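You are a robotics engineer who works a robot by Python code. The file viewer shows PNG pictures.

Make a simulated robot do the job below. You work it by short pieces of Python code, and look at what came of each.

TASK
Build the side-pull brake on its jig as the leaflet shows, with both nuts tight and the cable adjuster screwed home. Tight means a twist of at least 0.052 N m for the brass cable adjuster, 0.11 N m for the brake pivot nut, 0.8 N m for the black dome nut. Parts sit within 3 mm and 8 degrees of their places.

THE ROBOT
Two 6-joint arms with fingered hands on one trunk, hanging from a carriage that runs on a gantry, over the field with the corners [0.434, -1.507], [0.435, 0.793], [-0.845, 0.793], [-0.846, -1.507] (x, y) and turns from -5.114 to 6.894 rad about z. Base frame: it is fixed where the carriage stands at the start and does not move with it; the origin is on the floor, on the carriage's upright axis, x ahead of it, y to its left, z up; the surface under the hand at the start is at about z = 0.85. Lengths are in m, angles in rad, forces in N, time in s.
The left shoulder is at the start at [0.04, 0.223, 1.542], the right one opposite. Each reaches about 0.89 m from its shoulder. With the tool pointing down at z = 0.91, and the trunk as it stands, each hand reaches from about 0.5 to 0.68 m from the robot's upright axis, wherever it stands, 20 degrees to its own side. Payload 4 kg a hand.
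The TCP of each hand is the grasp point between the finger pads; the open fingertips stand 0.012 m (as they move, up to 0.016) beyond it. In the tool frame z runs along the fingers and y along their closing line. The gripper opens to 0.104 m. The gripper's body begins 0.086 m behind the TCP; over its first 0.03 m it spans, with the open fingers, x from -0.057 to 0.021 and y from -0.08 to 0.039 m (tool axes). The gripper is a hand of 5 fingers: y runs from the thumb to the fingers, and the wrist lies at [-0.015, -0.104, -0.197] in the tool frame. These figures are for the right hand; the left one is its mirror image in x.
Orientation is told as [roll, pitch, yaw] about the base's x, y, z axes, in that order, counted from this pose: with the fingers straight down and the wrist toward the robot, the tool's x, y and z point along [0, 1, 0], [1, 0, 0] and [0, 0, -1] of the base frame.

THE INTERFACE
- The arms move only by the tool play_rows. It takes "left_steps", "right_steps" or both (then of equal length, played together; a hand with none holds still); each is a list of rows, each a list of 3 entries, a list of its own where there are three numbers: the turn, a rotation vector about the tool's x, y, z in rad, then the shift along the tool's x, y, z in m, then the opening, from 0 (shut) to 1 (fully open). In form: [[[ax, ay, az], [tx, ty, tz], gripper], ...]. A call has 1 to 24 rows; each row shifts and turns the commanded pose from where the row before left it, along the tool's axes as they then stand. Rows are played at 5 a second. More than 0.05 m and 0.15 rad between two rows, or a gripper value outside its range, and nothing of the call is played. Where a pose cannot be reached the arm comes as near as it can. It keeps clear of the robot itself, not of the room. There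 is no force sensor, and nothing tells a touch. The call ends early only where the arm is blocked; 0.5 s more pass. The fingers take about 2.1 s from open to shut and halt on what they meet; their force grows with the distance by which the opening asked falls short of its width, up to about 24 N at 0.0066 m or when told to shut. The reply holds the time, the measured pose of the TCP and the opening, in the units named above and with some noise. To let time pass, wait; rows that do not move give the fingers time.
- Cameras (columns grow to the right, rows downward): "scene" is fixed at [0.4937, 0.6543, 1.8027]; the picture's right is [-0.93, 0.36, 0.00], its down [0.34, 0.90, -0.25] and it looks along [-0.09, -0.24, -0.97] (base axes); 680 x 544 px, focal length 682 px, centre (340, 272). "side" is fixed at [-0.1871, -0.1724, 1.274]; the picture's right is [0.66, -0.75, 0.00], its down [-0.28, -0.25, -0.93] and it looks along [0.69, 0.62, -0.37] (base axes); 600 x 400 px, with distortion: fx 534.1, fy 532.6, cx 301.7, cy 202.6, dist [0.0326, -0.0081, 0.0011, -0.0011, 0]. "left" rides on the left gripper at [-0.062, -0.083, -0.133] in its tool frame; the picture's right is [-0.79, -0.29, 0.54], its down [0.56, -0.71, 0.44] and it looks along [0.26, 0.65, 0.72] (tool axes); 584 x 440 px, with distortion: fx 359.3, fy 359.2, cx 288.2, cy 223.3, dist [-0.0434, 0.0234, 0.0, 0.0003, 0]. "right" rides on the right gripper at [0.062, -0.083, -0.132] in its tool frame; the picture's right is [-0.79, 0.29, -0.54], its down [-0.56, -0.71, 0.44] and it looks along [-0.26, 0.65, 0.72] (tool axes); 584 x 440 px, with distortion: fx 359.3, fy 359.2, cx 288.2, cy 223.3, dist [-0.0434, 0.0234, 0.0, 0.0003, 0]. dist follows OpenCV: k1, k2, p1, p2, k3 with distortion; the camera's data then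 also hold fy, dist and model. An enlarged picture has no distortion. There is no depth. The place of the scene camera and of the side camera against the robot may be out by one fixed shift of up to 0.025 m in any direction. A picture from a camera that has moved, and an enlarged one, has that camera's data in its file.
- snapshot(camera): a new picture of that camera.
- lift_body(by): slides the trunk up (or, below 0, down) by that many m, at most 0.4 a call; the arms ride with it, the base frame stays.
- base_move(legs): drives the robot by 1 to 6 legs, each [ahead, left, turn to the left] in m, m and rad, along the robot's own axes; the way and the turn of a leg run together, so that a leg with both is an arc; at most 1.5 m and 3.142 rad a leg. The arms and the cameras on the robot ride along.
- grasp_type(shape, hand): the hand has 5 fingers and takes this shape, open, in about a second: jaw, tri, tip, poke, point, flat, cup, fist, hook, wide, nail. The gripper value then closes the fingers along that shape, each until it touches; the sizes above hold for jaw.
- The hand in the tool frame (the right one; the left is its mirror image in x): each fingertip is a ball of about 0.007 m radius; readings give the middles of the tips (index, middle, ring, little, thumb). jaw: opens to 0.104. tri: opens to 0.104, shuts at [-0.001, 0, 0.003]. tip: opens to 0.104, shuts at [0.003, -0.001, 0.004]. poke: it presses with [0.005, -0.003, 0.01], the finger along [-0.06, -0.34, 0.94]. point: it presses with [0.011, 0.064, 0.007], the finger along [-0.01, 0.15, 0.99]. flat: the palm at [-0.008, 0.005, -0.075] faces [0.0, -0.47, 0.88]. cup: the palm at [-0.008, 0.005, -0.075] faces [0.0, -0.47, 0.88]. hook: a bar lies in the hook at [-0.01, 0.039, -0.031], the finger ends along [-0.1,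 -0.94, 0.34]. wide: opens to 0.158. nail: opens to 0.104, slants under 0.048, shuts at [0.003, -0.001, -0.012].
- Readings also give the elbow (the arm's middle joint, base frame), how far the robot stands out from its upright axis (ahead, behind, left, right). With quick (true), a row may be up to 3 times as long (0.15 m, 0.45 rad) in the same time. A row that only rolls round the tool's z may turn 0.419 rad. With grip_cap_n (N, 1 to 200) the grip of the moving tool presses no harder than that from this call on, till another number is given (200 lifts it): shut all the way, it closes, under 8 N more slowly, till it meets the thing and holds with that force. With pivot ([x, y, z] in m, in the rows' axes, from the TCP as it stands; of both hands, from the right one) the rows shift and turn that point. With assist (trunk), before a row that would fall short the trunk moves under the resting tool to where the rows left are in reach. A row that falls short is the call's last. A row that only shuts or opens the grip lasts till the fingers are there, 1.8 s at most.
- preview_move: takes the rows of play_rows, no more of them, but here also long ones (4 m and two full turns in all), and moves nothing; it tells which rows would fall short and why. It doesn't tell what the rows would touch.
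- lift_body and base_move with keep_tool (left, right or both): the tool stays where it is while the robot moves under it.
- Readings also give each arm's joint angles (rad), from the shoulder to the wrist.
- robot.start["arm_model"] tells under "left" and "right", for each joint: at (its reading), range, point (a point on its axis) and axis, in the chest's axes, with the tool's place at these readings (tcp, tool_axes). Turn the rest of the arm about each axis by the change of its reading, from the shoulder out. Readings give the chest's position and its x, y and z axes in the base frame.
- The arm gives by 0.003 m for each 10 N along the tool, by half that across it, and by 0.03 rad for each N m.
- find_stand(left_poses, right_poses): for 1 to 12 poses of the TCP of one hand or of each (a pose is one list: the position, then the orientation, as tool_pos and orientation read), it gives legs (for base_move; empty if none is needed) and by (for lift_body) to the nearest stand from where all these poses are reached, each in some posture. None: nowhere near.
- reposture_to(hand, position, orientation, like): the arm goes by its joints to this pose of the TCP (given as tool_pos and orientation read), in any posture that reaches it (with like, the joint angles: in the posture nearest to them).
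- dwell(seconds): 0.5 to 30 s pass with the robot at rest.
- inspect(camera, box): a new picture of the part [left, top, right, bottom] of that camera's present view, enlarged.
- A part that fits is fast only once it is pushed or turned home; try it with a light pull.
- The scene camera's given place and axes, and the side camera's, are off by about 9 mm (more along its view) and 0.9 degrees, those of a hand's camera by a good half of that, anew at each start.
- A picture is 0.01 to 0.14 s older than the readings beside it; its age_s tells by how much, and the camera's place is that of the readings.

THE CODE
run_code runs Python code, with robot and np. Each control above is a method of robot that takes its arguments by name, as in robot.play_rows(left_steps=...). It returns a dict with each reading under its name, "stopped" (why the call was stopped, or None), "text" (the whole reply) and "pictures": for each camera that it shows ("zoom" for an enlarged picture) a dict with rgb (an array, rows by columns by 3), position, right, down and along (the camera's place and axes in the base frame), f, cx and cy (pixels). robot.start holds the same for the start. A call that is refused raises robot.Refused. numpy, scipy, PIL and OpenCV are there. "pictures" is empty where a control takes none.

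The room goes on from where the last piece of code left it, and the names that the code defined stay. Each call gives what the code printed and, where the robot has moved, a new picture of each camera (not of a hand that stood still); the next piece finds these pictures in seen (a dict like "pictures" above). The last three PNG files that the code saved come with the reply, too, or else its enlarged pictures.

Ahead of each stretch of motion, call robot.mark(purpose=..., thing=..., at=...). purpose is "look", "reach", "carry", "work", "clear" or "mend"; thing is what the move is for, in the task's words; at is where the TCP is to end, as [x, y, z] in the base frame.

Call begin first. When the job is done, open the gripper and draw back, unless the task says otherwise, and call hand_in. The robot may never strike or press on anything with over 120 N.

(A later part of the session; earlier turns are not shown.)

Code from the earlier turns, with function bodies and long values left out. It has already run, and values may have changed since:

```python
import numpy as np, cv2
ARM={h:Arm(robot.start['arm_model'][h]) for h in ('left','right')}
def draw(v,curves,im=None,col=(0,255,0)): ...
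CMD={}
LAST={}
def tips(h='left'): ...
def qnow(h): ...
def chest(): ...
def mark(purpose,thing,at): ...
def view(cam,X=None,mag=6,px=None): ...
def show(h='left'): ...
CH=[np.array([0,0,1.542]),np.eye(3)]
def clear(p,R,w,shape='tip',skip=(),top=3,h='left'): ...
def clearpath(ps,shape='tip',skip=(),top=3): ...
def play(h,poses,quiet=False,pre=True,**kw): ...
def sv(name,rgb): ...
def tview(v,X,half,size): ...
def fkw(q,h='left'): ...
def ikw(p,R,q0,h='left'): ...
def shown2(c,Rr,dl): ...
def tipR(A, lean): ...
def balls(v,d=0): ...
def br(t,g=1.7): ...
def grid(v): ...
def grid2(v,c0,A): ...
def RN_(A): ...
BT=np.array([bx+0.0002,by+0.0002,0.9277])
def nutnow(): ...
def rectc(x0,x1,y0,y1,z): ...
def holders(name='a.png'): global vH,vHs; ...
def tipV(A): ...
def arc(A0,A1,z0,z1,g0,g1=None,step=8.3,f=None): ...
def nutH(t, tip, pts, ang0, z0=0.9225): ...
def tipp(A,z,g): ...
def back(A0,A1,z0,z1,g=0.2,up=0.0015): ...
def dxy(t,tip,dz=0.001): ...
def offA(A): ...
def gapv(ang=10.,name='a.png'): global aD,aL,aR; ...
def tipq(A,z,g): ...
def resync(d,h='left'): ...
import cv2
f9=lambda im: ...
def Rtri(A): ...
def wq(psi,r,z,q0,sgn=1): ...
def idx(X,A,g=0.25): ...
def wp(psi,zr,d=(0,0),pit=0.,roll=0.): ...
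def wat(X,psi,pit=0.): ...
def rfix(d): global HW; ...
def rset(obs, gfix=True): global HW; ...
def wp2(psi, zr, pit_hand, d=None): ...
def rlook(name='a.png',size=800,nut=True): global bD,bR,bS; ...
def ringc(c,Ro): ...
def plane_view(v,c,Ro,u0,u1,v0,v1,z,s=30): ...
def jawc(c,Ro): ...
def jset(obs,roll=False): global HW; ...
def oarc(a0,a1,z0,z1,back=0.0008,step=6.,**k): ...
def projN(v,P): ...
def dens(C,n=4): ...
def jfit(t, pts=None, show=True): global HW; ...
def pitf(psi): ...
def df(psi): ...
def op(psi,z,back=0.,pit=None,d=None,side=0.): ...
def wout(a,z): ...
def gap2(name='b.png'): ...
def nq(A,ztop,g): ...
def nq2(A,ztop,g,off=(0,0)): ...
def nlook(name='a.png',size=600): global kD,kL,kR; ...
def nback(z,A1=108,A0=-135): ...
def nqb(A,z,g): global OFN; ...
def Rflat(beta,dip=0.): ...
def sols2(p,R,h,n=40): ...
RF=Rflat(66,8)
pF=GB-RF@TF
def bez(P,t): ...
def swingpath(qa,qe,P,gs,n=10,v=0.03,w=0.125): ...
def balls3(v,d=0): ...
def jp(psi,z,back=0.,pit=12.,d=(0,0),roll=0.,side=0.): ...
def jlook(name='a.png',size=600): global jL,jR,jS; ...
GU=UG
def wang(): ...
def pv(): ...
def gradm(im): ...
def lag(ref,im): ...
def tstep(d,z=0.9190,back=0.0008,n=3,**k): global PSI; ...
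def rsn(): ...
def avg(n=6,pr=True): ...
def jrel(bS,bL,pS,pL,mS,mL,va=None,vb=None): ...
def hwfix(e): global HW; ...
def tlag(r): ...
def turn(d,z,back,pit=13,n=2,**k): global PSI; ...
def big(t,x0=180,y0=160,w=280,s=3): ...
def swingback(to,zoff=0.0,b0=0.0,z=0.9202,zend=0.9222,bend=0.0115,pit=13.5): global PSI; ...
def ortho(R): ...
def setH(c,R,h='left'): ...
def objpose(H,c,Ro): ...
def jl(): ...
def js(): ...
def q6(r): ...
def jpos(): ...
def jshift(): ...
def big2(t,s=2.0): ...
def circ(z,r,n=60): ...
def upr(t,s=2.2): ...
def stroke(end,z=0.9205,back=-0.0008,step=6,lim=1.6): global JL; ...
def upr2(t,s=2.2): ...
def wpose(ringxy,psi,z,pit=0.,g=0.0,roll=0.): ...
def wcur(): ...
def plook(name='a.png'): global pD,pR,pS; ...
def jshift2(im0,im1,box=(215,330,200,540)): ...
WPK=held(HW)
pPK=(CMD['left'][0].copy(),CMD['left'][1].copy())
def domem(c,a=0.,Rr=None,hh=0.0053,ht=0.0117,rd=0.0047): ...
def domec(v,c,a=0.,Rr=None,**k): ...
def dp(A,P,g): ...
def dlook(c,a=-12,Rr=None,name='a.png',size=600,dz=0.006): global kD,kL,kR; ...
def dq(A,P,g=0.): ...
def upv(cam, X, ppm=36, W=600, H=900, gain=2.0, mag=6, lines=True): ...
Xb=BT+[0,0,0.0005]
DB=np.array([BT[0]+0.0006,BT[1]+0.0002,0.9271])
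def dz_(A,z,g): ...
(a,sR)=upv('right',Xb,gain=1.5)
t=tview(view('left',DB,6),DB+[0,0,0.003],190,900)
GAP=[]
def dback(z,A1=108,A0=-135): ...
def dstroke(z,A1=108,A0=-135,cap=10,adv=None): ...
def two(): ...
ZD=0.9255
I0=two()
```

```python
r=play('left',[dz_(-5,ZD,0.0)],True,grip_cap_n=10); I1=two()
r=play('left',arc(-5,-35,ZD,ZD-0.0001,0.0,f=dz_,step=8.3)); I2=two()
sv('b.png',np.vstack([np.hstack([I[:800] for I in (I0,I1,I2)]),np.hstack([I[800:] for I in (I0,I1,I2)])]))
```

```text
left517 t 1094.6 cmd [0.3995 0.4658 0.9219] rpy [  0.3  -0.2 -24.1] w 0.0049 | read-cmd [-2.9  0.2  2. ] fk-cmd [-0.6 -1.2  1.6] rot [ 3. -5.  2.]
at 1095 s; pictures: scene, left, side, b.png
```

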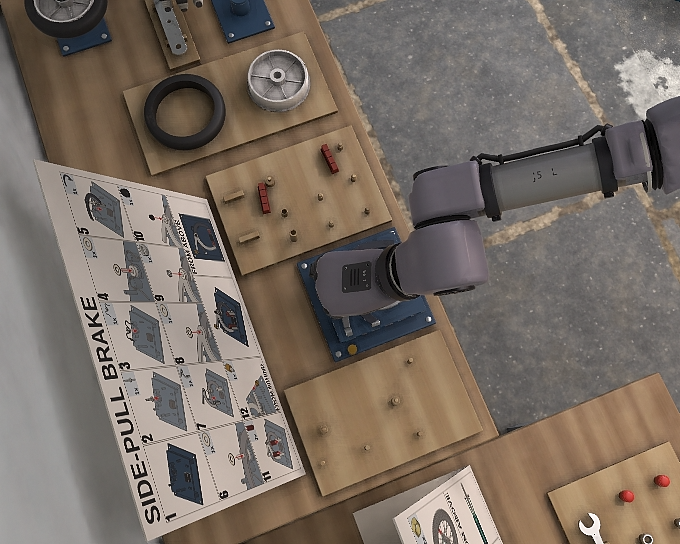

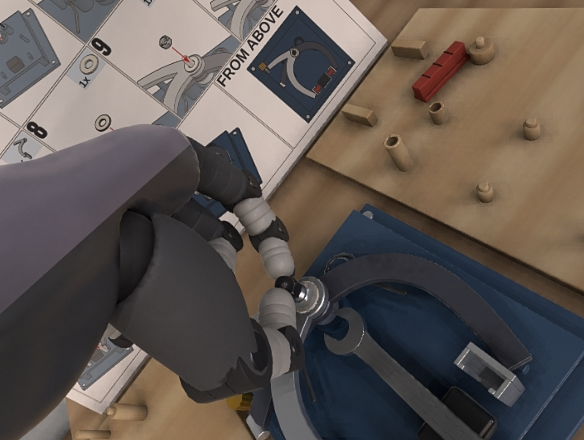

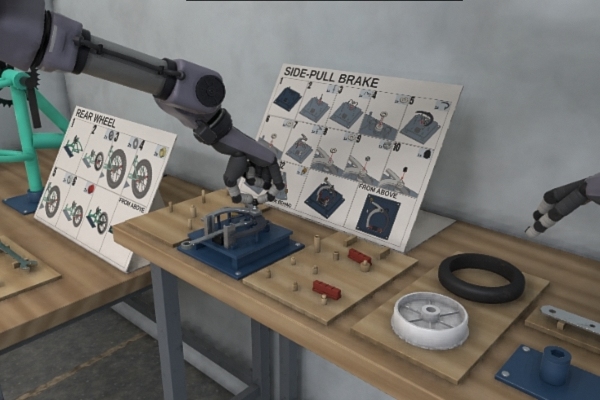

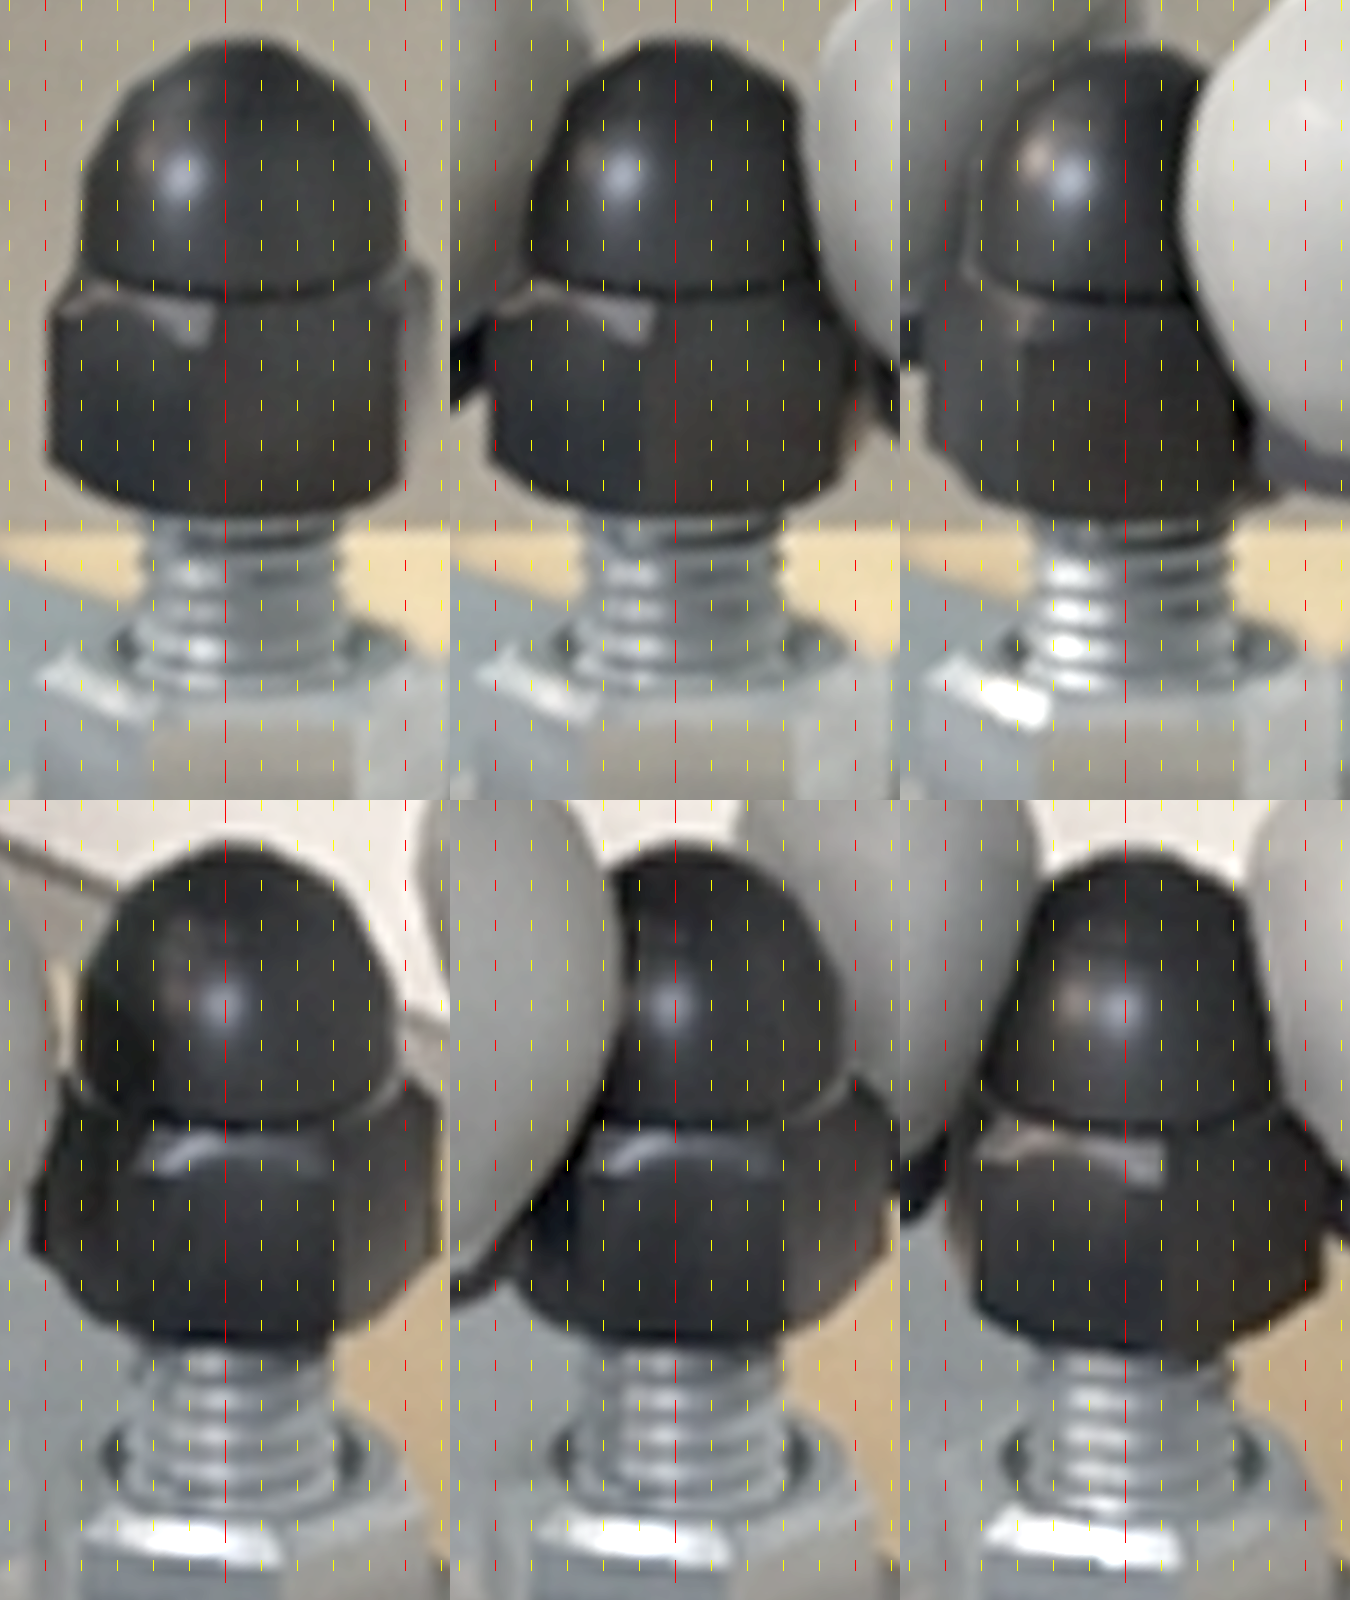

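```python
mark('work','black dome nut',dz_(-135,ZD-0.0023,0)[0])
play('left',arc(-35,-135,ZD-0.0001,ZD-0.0004,0.0,f=dz_,step=8.3),True); ZD-=0.0004
play('left',[dz_(-135,ZD+0.0008,0.15)],True,grip_cap_n=200)
GAP=[]
def dstroke(z,A1=108,A0=-135,cap=10,adv=None):
    r=play('left',[dz_(A1,z,0.0)],True,grip_cap_n=cap); w0=r['left_width']
    adv=(A1-A0)/360*0.001 if adv is None else adv
    r=play('left',arc(A1,A0,z,z-adv,0.0,f=dz_,step=8.3)); t=tview(view('left',DB,6),np.array([DB[0],DB[1],z+0.003]),190,450)
    play('left',[dz_(A0,z-adv+0.0008,0.15)],True,grip_cap_n=200)
    a,_=upv('right',BT+[0,0,-0.003],gain=1.5,W=450,H=700,lines=False); GAP.append(np.vstack([a,draw(br(t,1.8),[])])); print('w',w0,r['left_width'])
    return z-adv
GAP.append(np.vstack([upv('right',BT+[0,0,-0.003],gain=1.5,W=450,H=700,lines=False)[0],np.zeros((450,450,3),np.uint8)]))
for i in range(3):
    dback(ZD); ZD=dstroke(ZD)
print(ZD); sv('b.png',np.hstack(GAP[-4:]))
```

```text
left524 t 1114.9 cmd [0.3982 0.4591 0.9209] rpy [   0.3   -0.1 -123.9] w 0.0033 | read-cmd [-0.4 -0.3  2.4] fk-cmd [-1.5 -1.5  3.1] rot [-4. -3.  7.] 
w 0.0046 0.0033
left530 t 1131.4 cmd [0.3982 0.4591 0.9203] rpy [   0.2    0.1 -123.8] w 0.0039 | read-cmd [-3.3 -1.1  2.3] fk-cmd [-2.5 -1.9  3.2] rot [-1. -3.  8.] 
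w 0.005 0.0039
left536 t 1148.4 cmd [0.3982 0.4591 0.9196] rpy [   0.    -0.1 -123.9] w 0.0035 | read-cmd [-2.  -0.7  3.7] fk-cmd [-2.9 -2.8  3.5] rot [-2.  1.  6.] 
w 0.0039 0.0035
0.9230750000000001
at 1150 s; pictures: scene, left, side, b.png
```

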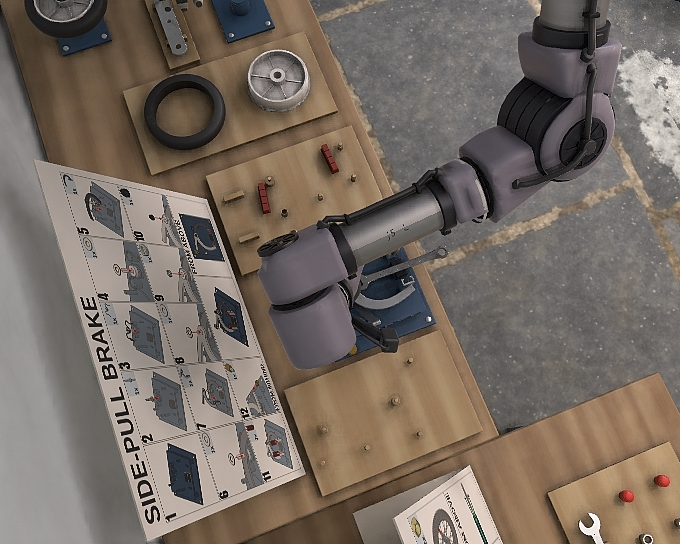

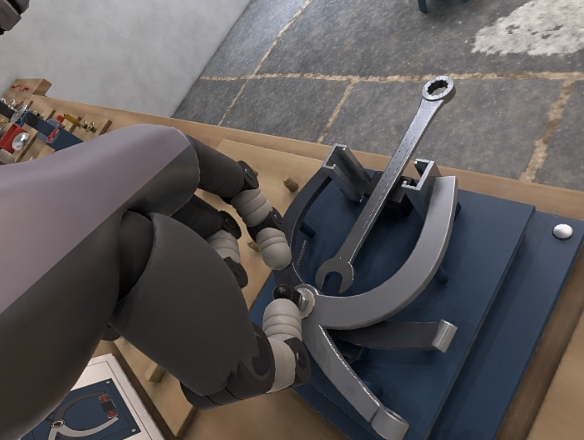

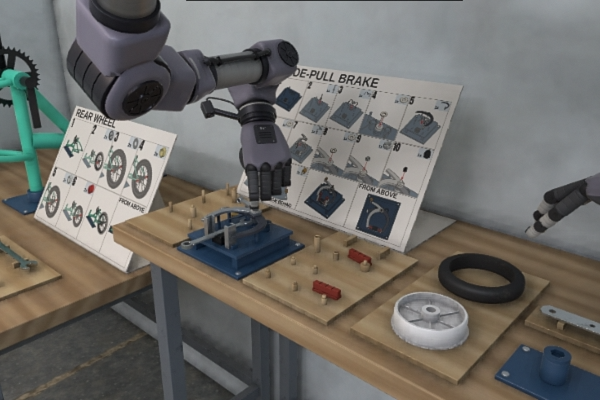

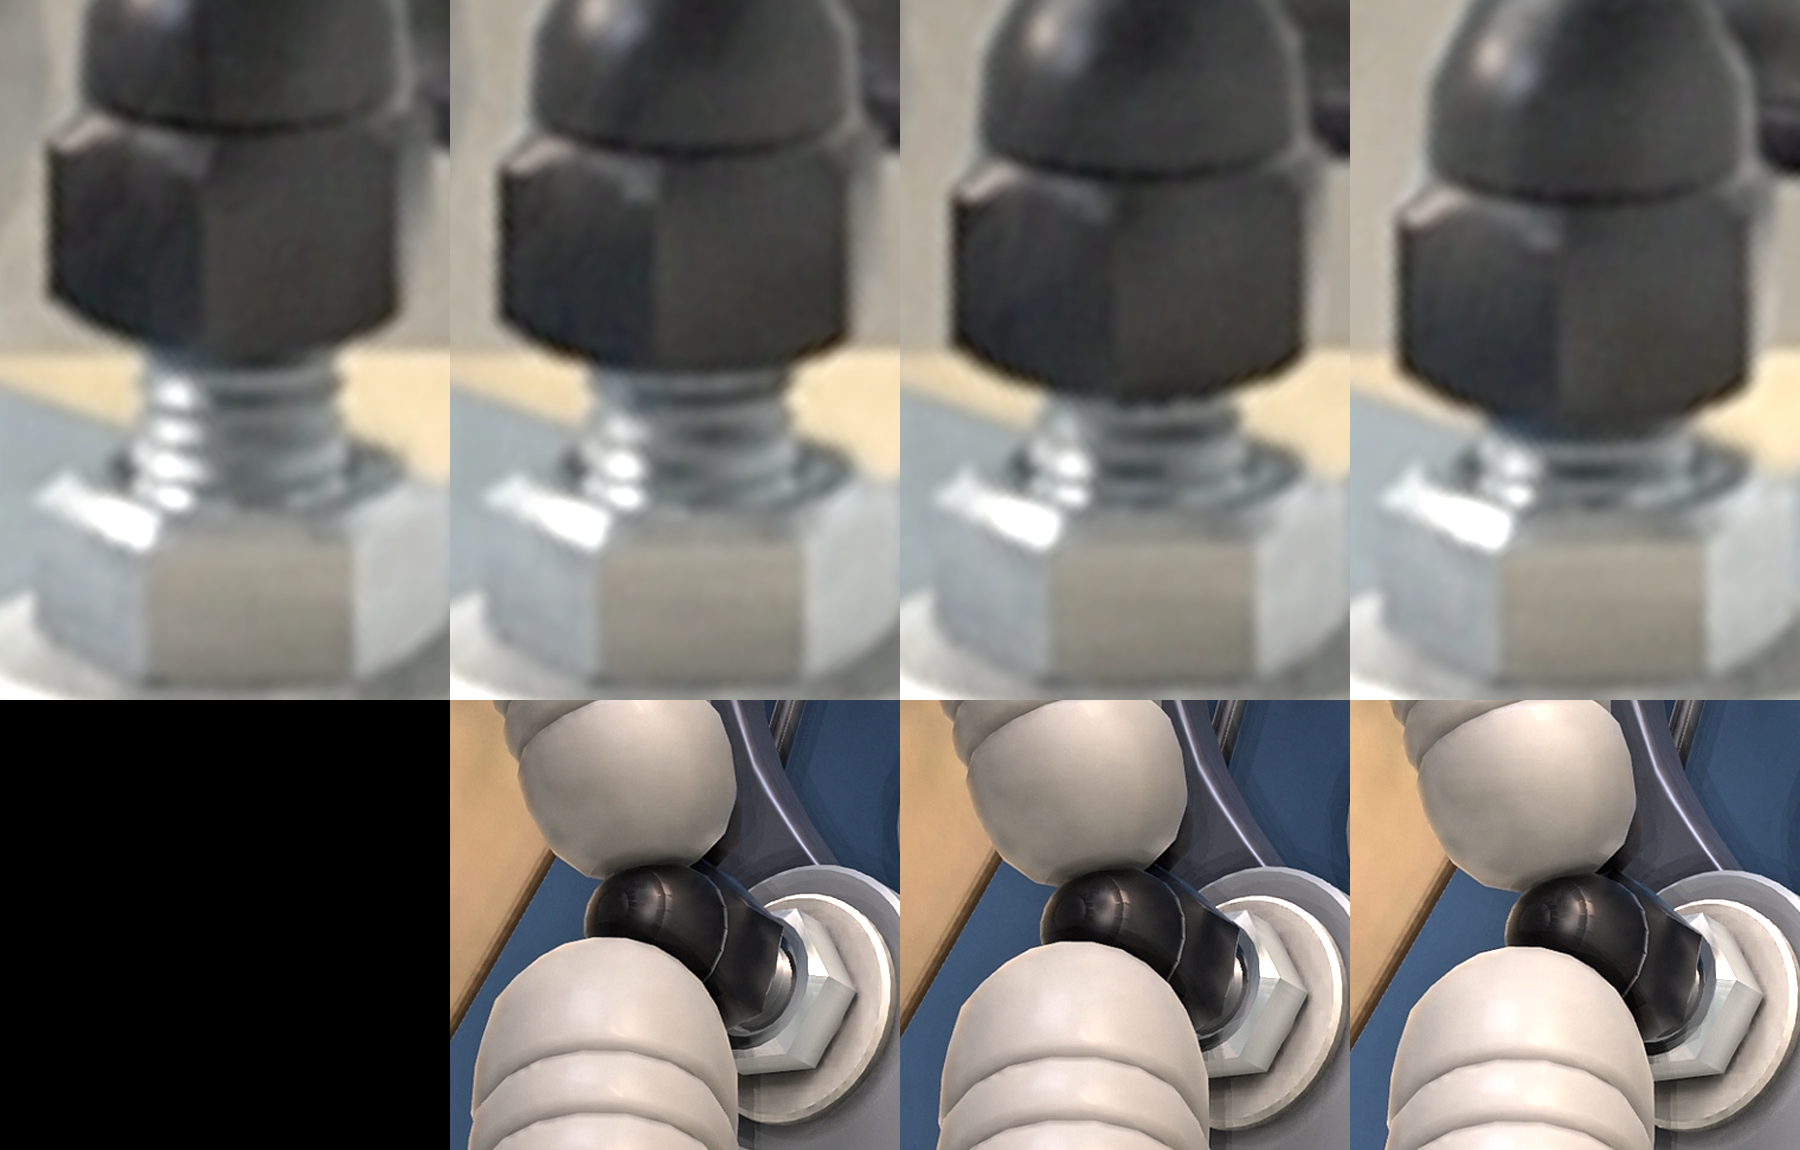

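```python
show('left'); DB=np.array([BT[0]+0.0004,BT[1]+0.0001,0.9234])
def dfit(uvL,uvR=None):
    # nut's dome centre seen in the left tile -> offset of the hand (true minus CMD), given no height error
    pass
dlook(DB,a=-103,dz=0.003); print(tips('left')[[0,4]])
```

```text
left537 t 1149.9 cmd [0.3982 0.4591 0.9204] rpy [  -0.2   -0.1 -123.6] w 0.016 | read-cmd [-3.7 -0.9  1.6] fk-cmd [-4.  -2.   3.2] rot [ 1.  4. 11.] 
[[-0.0071  0.0141 -0.0115]
 [-0.0011 -0.0159 -0.0134]]
at 1150 s; pictures: a.png
```

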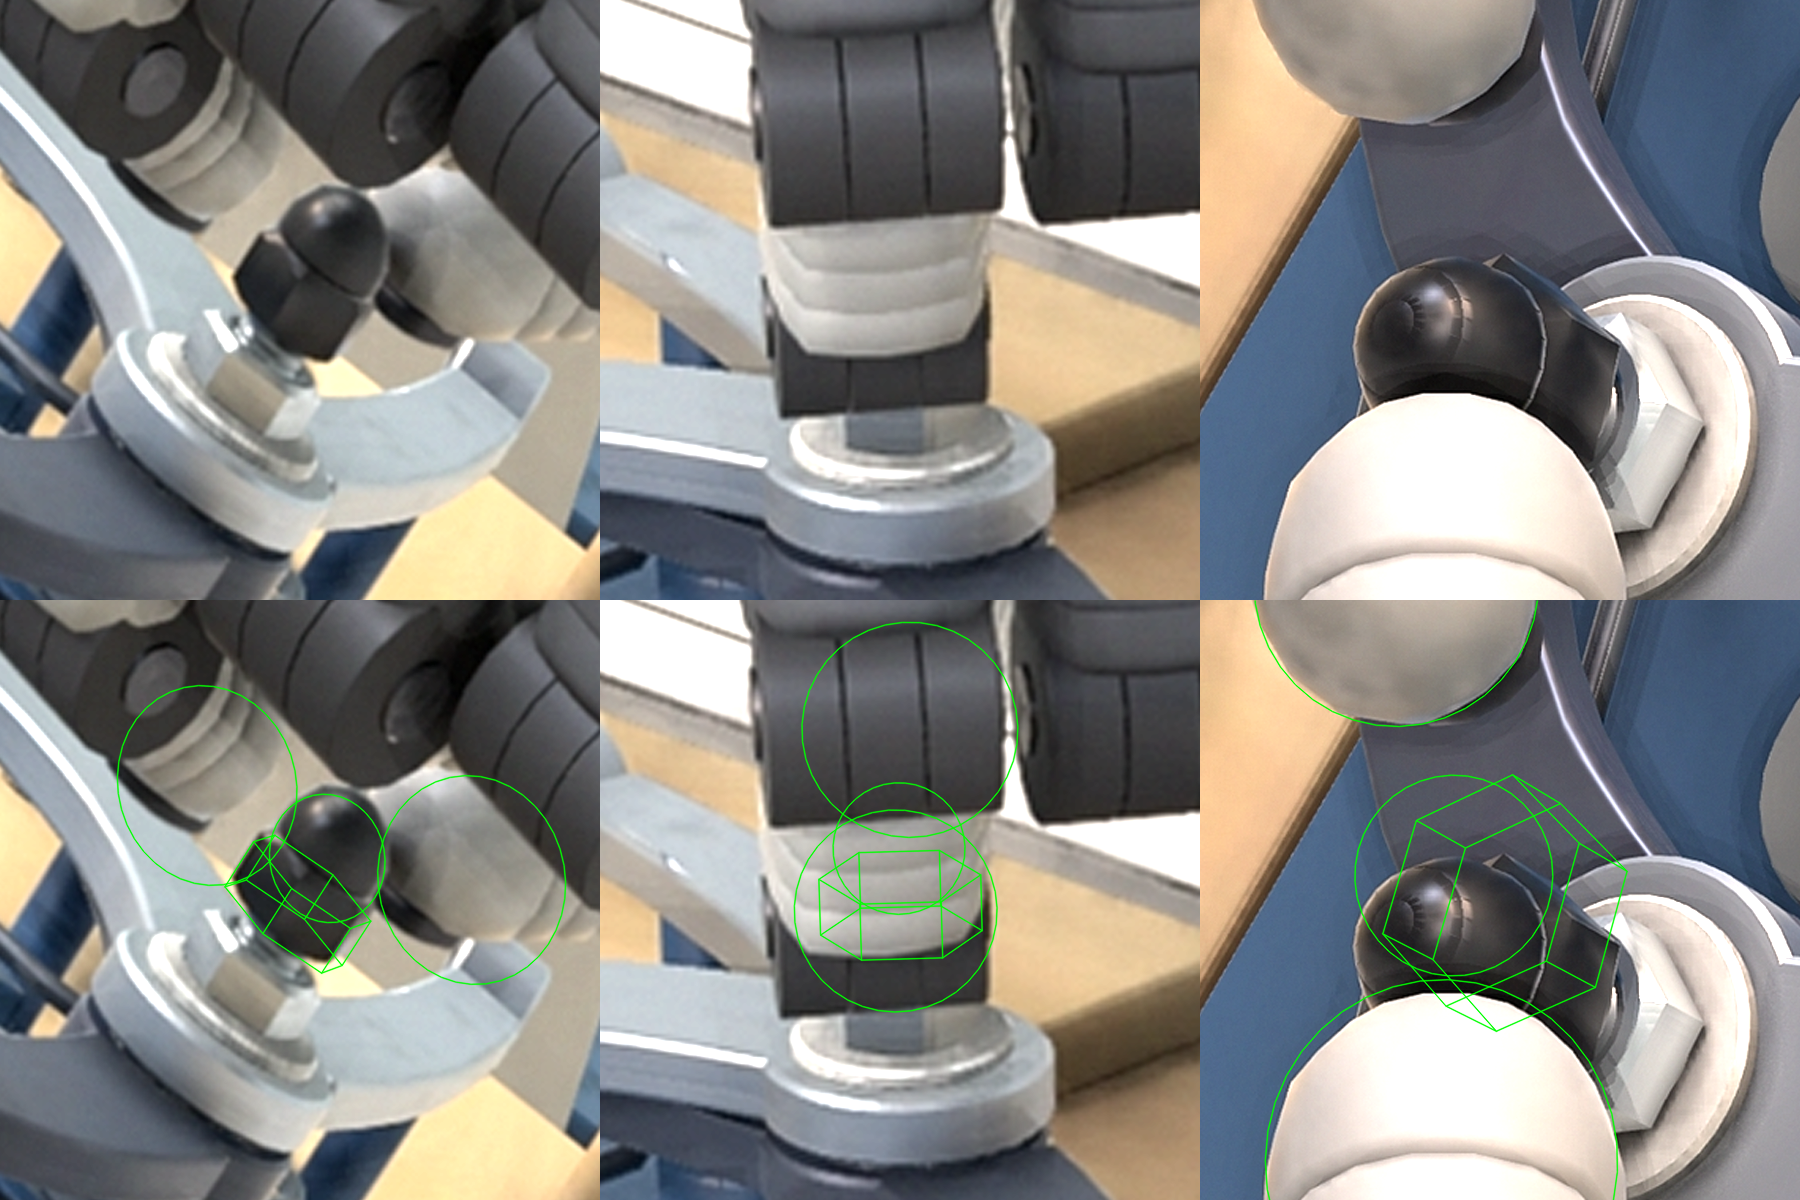

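```python
resync([-0.0026,-0.0004,0.0024])
def autosync(bf=(-0.0009,-0.0012,0.0001),brd=(-0.0012,-0.0002,-0.0002),k=0.8):
    p,R=CMD['left']; pf=np.array(fkw(qnow('left'),'left')[0]); pr=np.array(LAST['left_tool_pos'])
    c_,Rc=chest(); pf2,_=ARM['left'].fk(qnow('left')); pf2=CH[0]+CH[1]@pf2
    d=(2*(pf2-p-bf)+(pr-p-brd))/3; resync(k*d); print('sync',(d*1e3).round(1))
mark('work','black dome nut',dz_(-135,ZD-0.002,0)[0]); GAP=GAP[-1:]
for i in range(3):
    dback(ZD); ZD=dstroke(ZD); autosync()
print(ZD); sv('b.png',np.hstack(GAP[-4:]))
```

```text
left542 t 1165.6 cmd [0.3982 0.4591 0.9189] rpy [   0.2    0.1 -123.9] w 0.005 | read-cmd [-0.1 -0.7  2. ] fk-cmd [-1.2 -2.   2.9] rot [-1. -4.  6.] 
w 0.0053 0.005
sync [-0.3 -0.3  1.5]
left548 t 1182.8 cmd [0.3982 0.4591 0.9182] rpy [   0.2    0.1 -123.8] w 0.0054 | read-cmd [-2.3 -1.7  1.3] fk-cmd [-0.8 -1.7  2.7] rot [-1. -4.  9.] 
w 0.0066 0.0054
sync [ 0.2 -0.2  0.8]
left554 t 1199.8 cmd [0.3982 0.4591 0.9176] rpy [   0.3    0.1 -123.8] w 0.0067 | read-cmd [-1.3 -1.1  1.6] fk-cmd [-1.7 -2.   2.7] rot [-3. -6.  8.] 
w 0.0061 0.0067
sync [-1.5 -0.2  0.9]
0.9210500000000001
at 1201 s; pictures: scene, left, side, b.png
```

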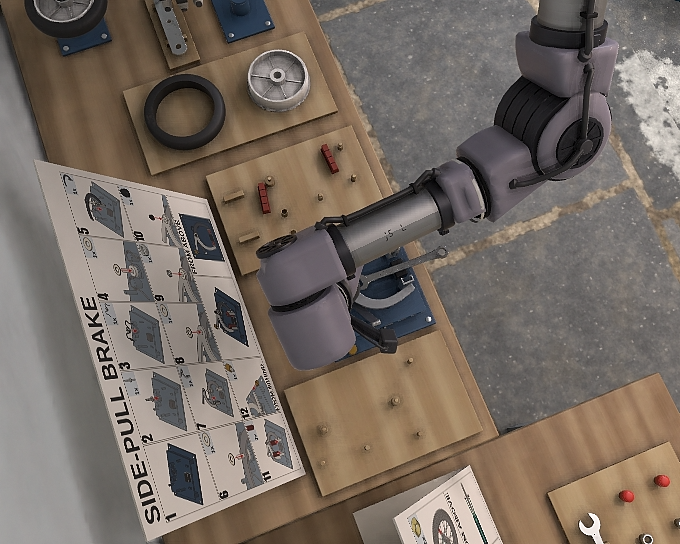

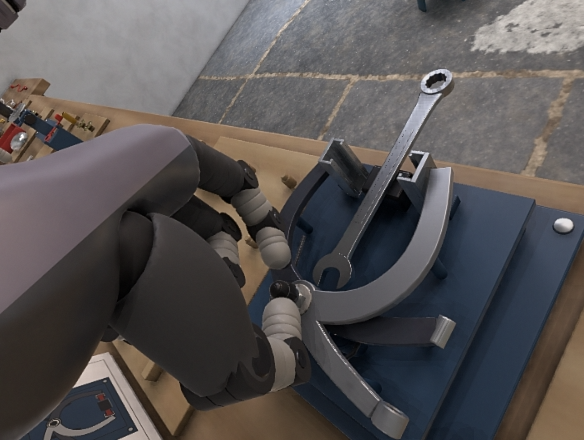

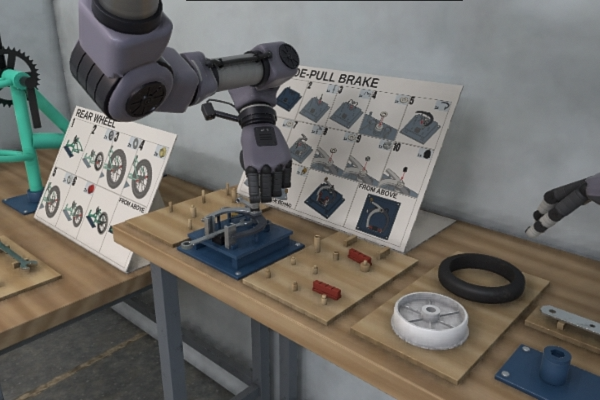

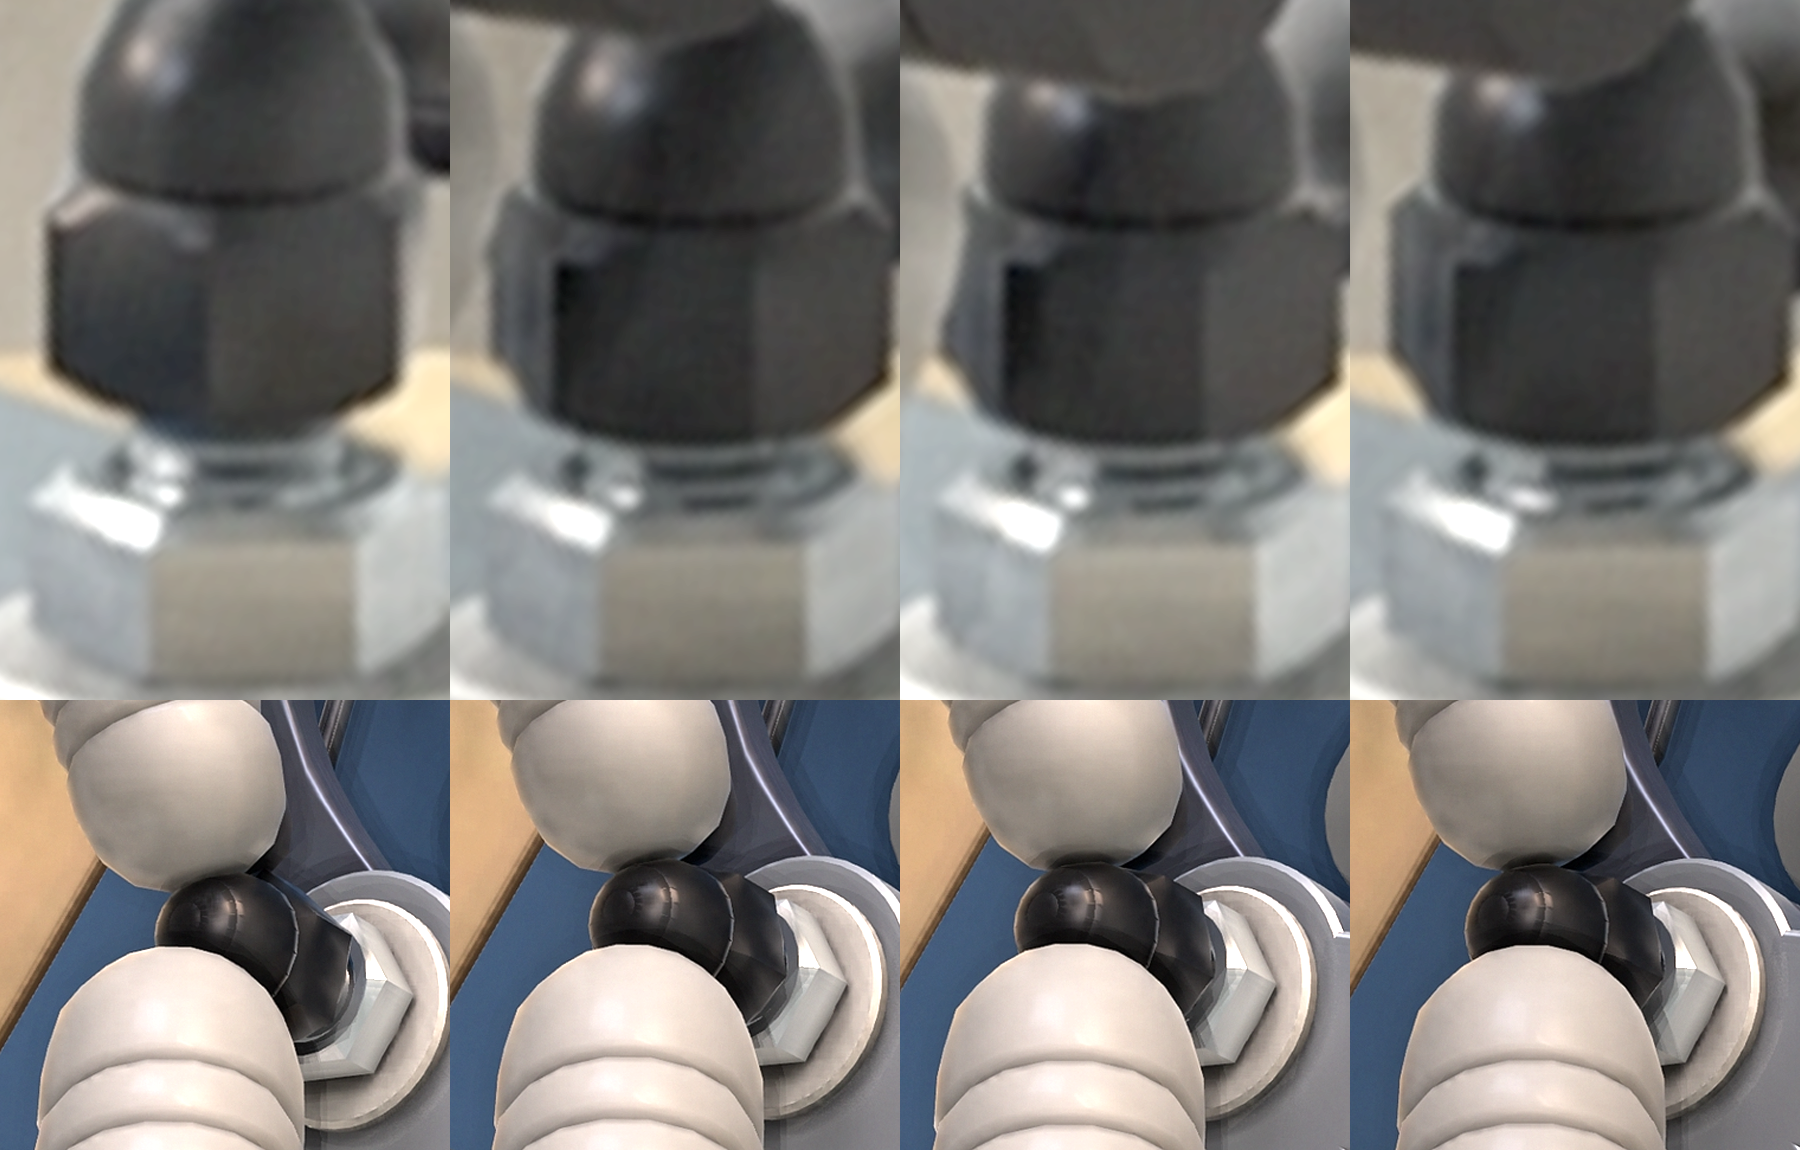

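```python
z1=robot.inspect(camera='side',box=[295,170,355,225])['pictures']['zoom']['rgb']
z2=robot.inspect(camera='scene',box=[205,285,265,355])['pictures']['zoom']['rgb']
z3=robot.inspect(camera='scene',box=[235,360,305,480])['pictures']['zoom']['rgb']
g_=lambda z:(255*np.clip(z/255.*1.5,0,1)**0.7).astype(np.uint8)
sv('a.png',cv2.resize(g_(z1),None,fx=2.2,fy=2.2,interpolation=cv2.INTER_CUBIC)); sv('b.png',cv2.resize(np.ascontiguousarray(np.rot90(g_(z2),-1)),None,fx=2,fy=2,interpolation=cv2.INTER_CUBIC))
sv('c.png',cv2.resize(np.ascontiguousarray(np.rot90(g_(z3),-1)),None,fx=2.5,fy=2.5,interpolation=cv2.INTER_CUBIC))
```

```text
at 1201 s; pictures: a.png, b.png, c.png
```

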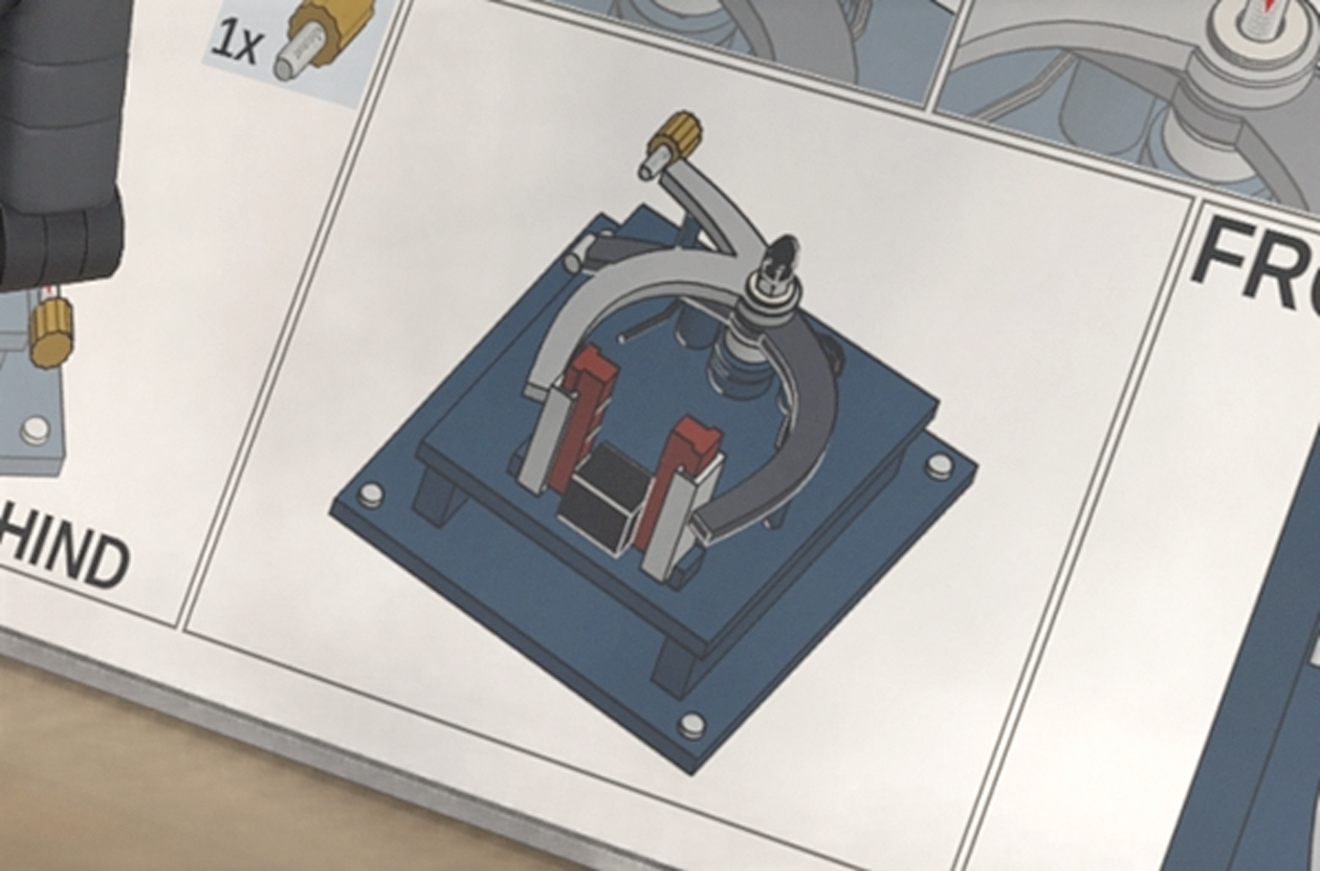

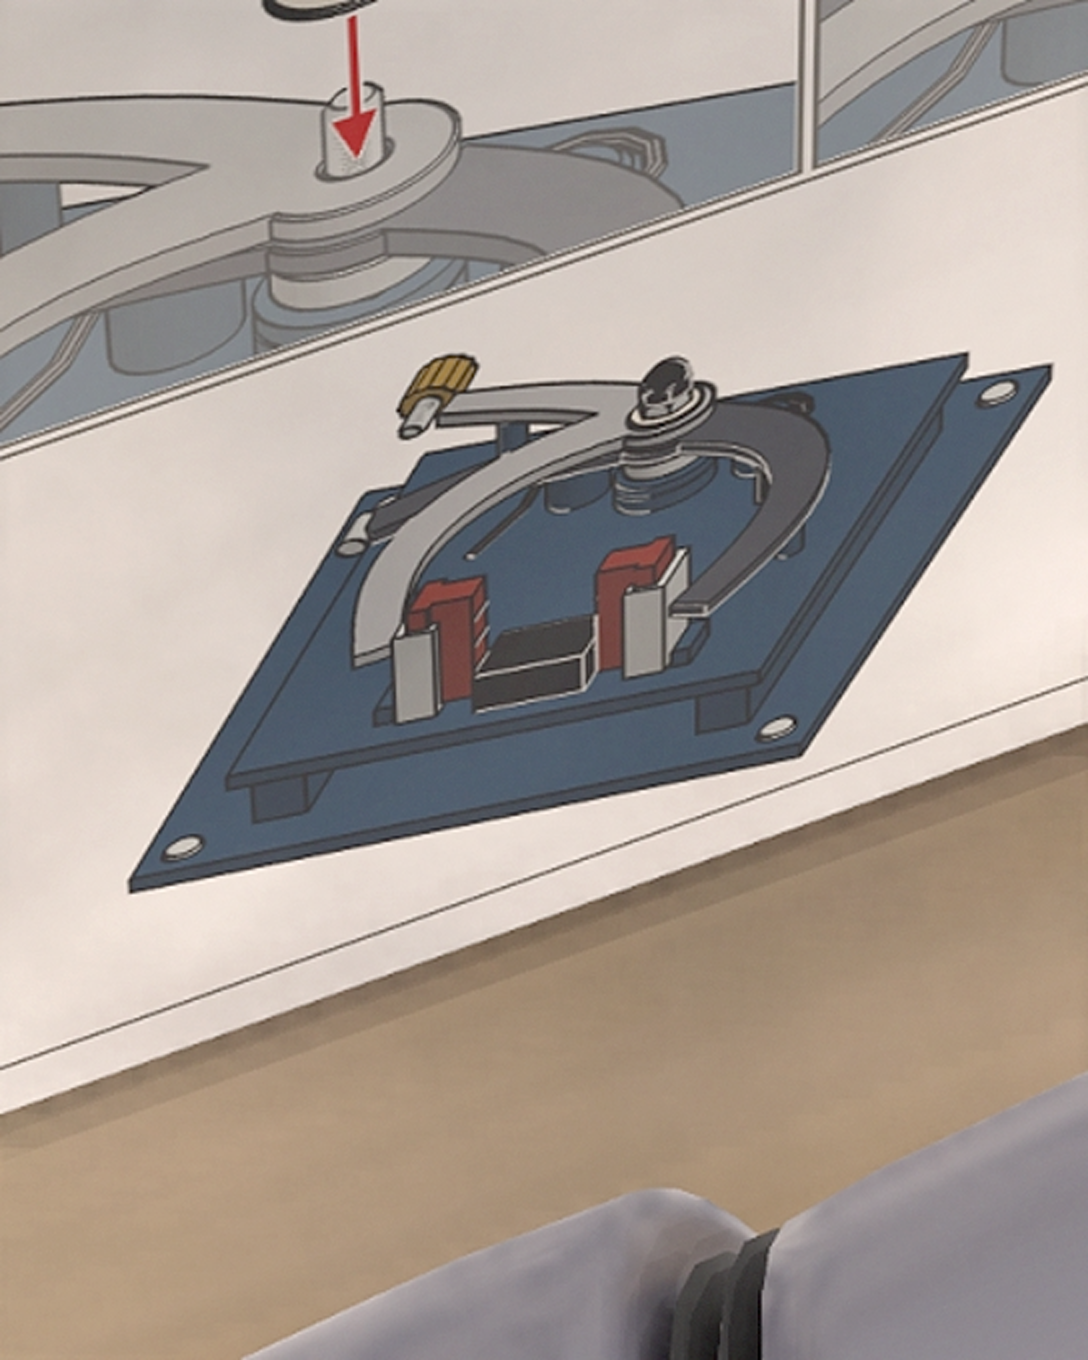

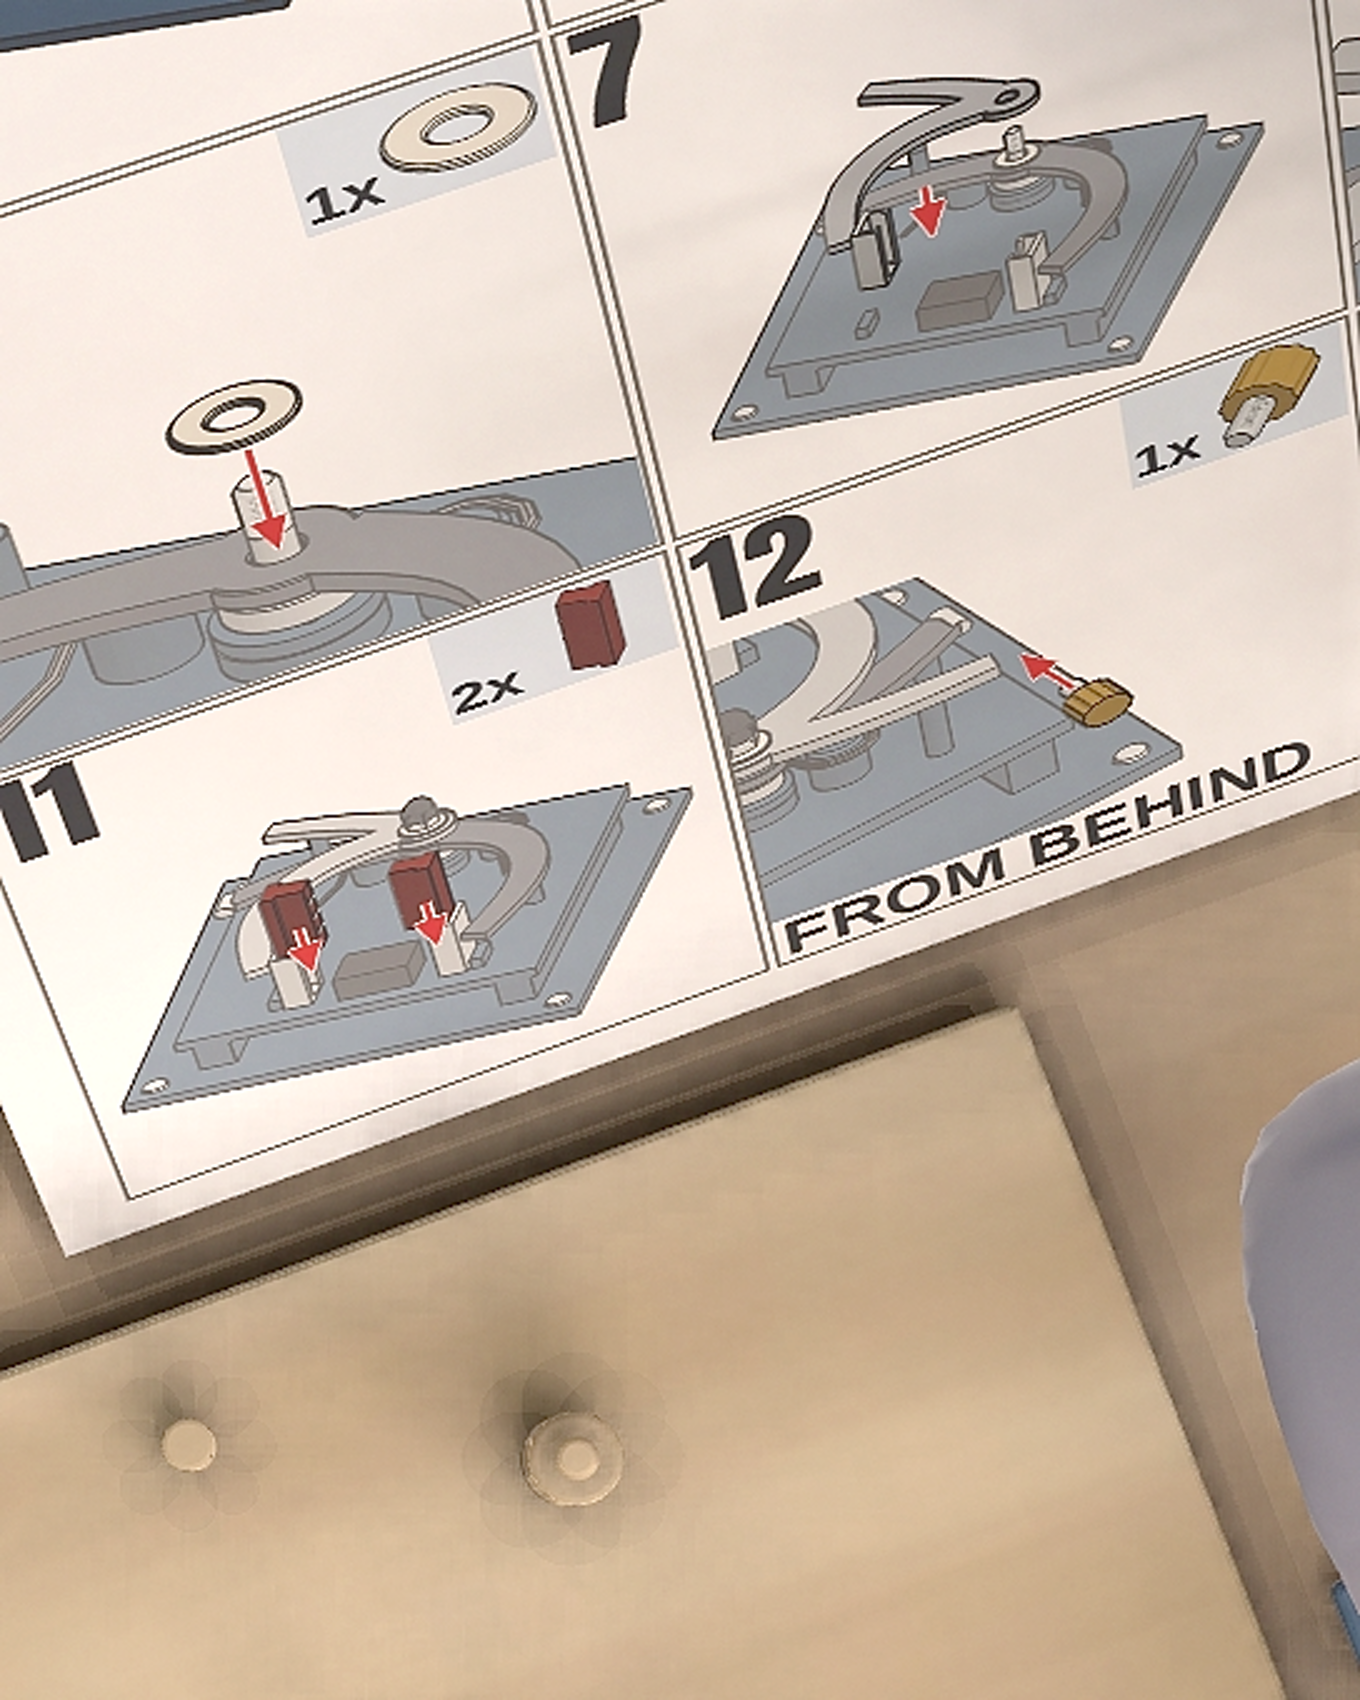

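```python
print(qnow('left'))
p,R=CMD['left']
l1=[(p+[0,0,z],R,g) for z,g in ((0.004,0.2),(0.012,0.3),(0.024,0.45),(0.034,0.6),(0.038,0.75))]
print(clearpath(l1,'nail',skip=('dome','bolt')),clear(l1[-1][0],R,0.104,'tri'),clear(l1[-1][0],R,0.104,'nail'))
# grip pose: as at the parking, but with the hand 21 degrees to the wrench and 5 degrees dipped
cW,RW=WPK; pk,Rk=pPK
print(RW.round(3),Rk.round(3),pk,(Rk.T@(cW+RW@[GU,0,0]-pk)*1e3).round(1))
print(RF.round(3),pF)
```

```text
[ 0.106  0.632  1.452  1.159 -1.969 -2.138]
[(12.6, 'thumb', 'lev', 0), (13.5, 'index', 'hub', 0), (13.5, 'thumb', 'hub', 0)] [(31.3, 'thumb', 'eye'), (32.9, 'thumb', 'lev'), (36.3, 'index', 'dk4')] [(45.4, 'thumb', 'eye'), (47.4, 'thumb', 'lev'), (52.0, 'index', 'dk4')]
[[ 1.    -0.    -0.   ]
 [-0.     0.999  0.052]
 [ 0.    -0.052  0.999]] [[ 0.906 -0.031  0.423]
 [-0.424 -0.074  0.903]
 [ 0.003 -0.997 -0.081]] [0.2708 0.4601 0.901 ] [ 2.6 -0.5  4.4]
[[ 0.914 -0.057  0.403]
 [-0.407 -0.127  0.905]
 [ 0.    -0.99  -0.139]] [0.2729 0.4687 0.9017]
at 1201 s; pictures: none, as the robot has not moved
```

```python
GW=np.array([0.2535+0.0212,0.4629,0.9014])
def fp(beta,dip,back=0.,g=0.15,dz=0.,zt=0.0028): R=Rflat(beta,dip); return (GW+[0,0,dz]-R@[0.0018,-0.0005,zt]-back*R[:,2],R,g)
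for beta in (68,72,76):
    for dip in (4,8):
        p,R,_=fp(beta,dip); print(beta,dip,clear(p,R,0.016,'tri',skip=('wrench',)))
BETA,DIP=72,5
qa=ikw(l1[-1][0],l1[-1][1],qnow('left'),'left'); pe,Re,_=fp(BETA,DIP,0.035,dz=0.008); qe=ikw(pe,Re,np.array([-0.64,0.07,1.76,-0.84,-0.96,-1.52]),'left'); print(qa,qe)
ps2=swingpath(qa,qe,[l1[-1][0],np.array([0.34,0.45,1.0]),np.array([0.245,0.405,0.97]),pe],[0.95,0.6,0.3,0.17,0.16])[0]
ps3=[fp(BETA,DIP,b,0.16,dz=dz) for b,dz in ((0.028,0.003),(0.022,0.0005),(0.017,0),(0.017,0))]
print(len(ps2),clearpath(ps2+ps3,'tri'))
```

```text
68 4 [(7.3, 'middle', 'table'), (9.9, 'ring', 'base'), (10.0, 'middle', 'deck')]
68 8 [(10.3, 'middle', 'table'), (10.4, 'middle', 'deck'), (11.8, 'ring', 'deck')]
72 4 [(6.6, 'middle', 'table'), (6.9, 'ring', 'deck'), (7.8, 'little', 'deck')]
72 8 [(7.5, 'ring', 'deck'), (9.2, 'little', 'deck'), (9.6, 'middle', 'table')]
76 4 [(2.7, 'ring', 'deck'), (5.7, 'little', 'deck'), (6.4, 'middle', 'table')]
76 8 [(3.2, 'ring', 'deck'), (7.0, 'little', 'deck'), (9.3, 'middle', 'table')]
[ 0.084   0.7066  1.5718  1.276  -1.9988 -2.0385] [-0.6331 -0.0872  1.7555 -1.0351 -1.0219 -1.4365]
17 [(7.2, 'index', 'wrench', 19), (8.9, 'thumb', 'wrench', 19), (10.1, 'middle', 'table', 19)]
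at 1201 s; pictures: none, as the robot has not moved
```

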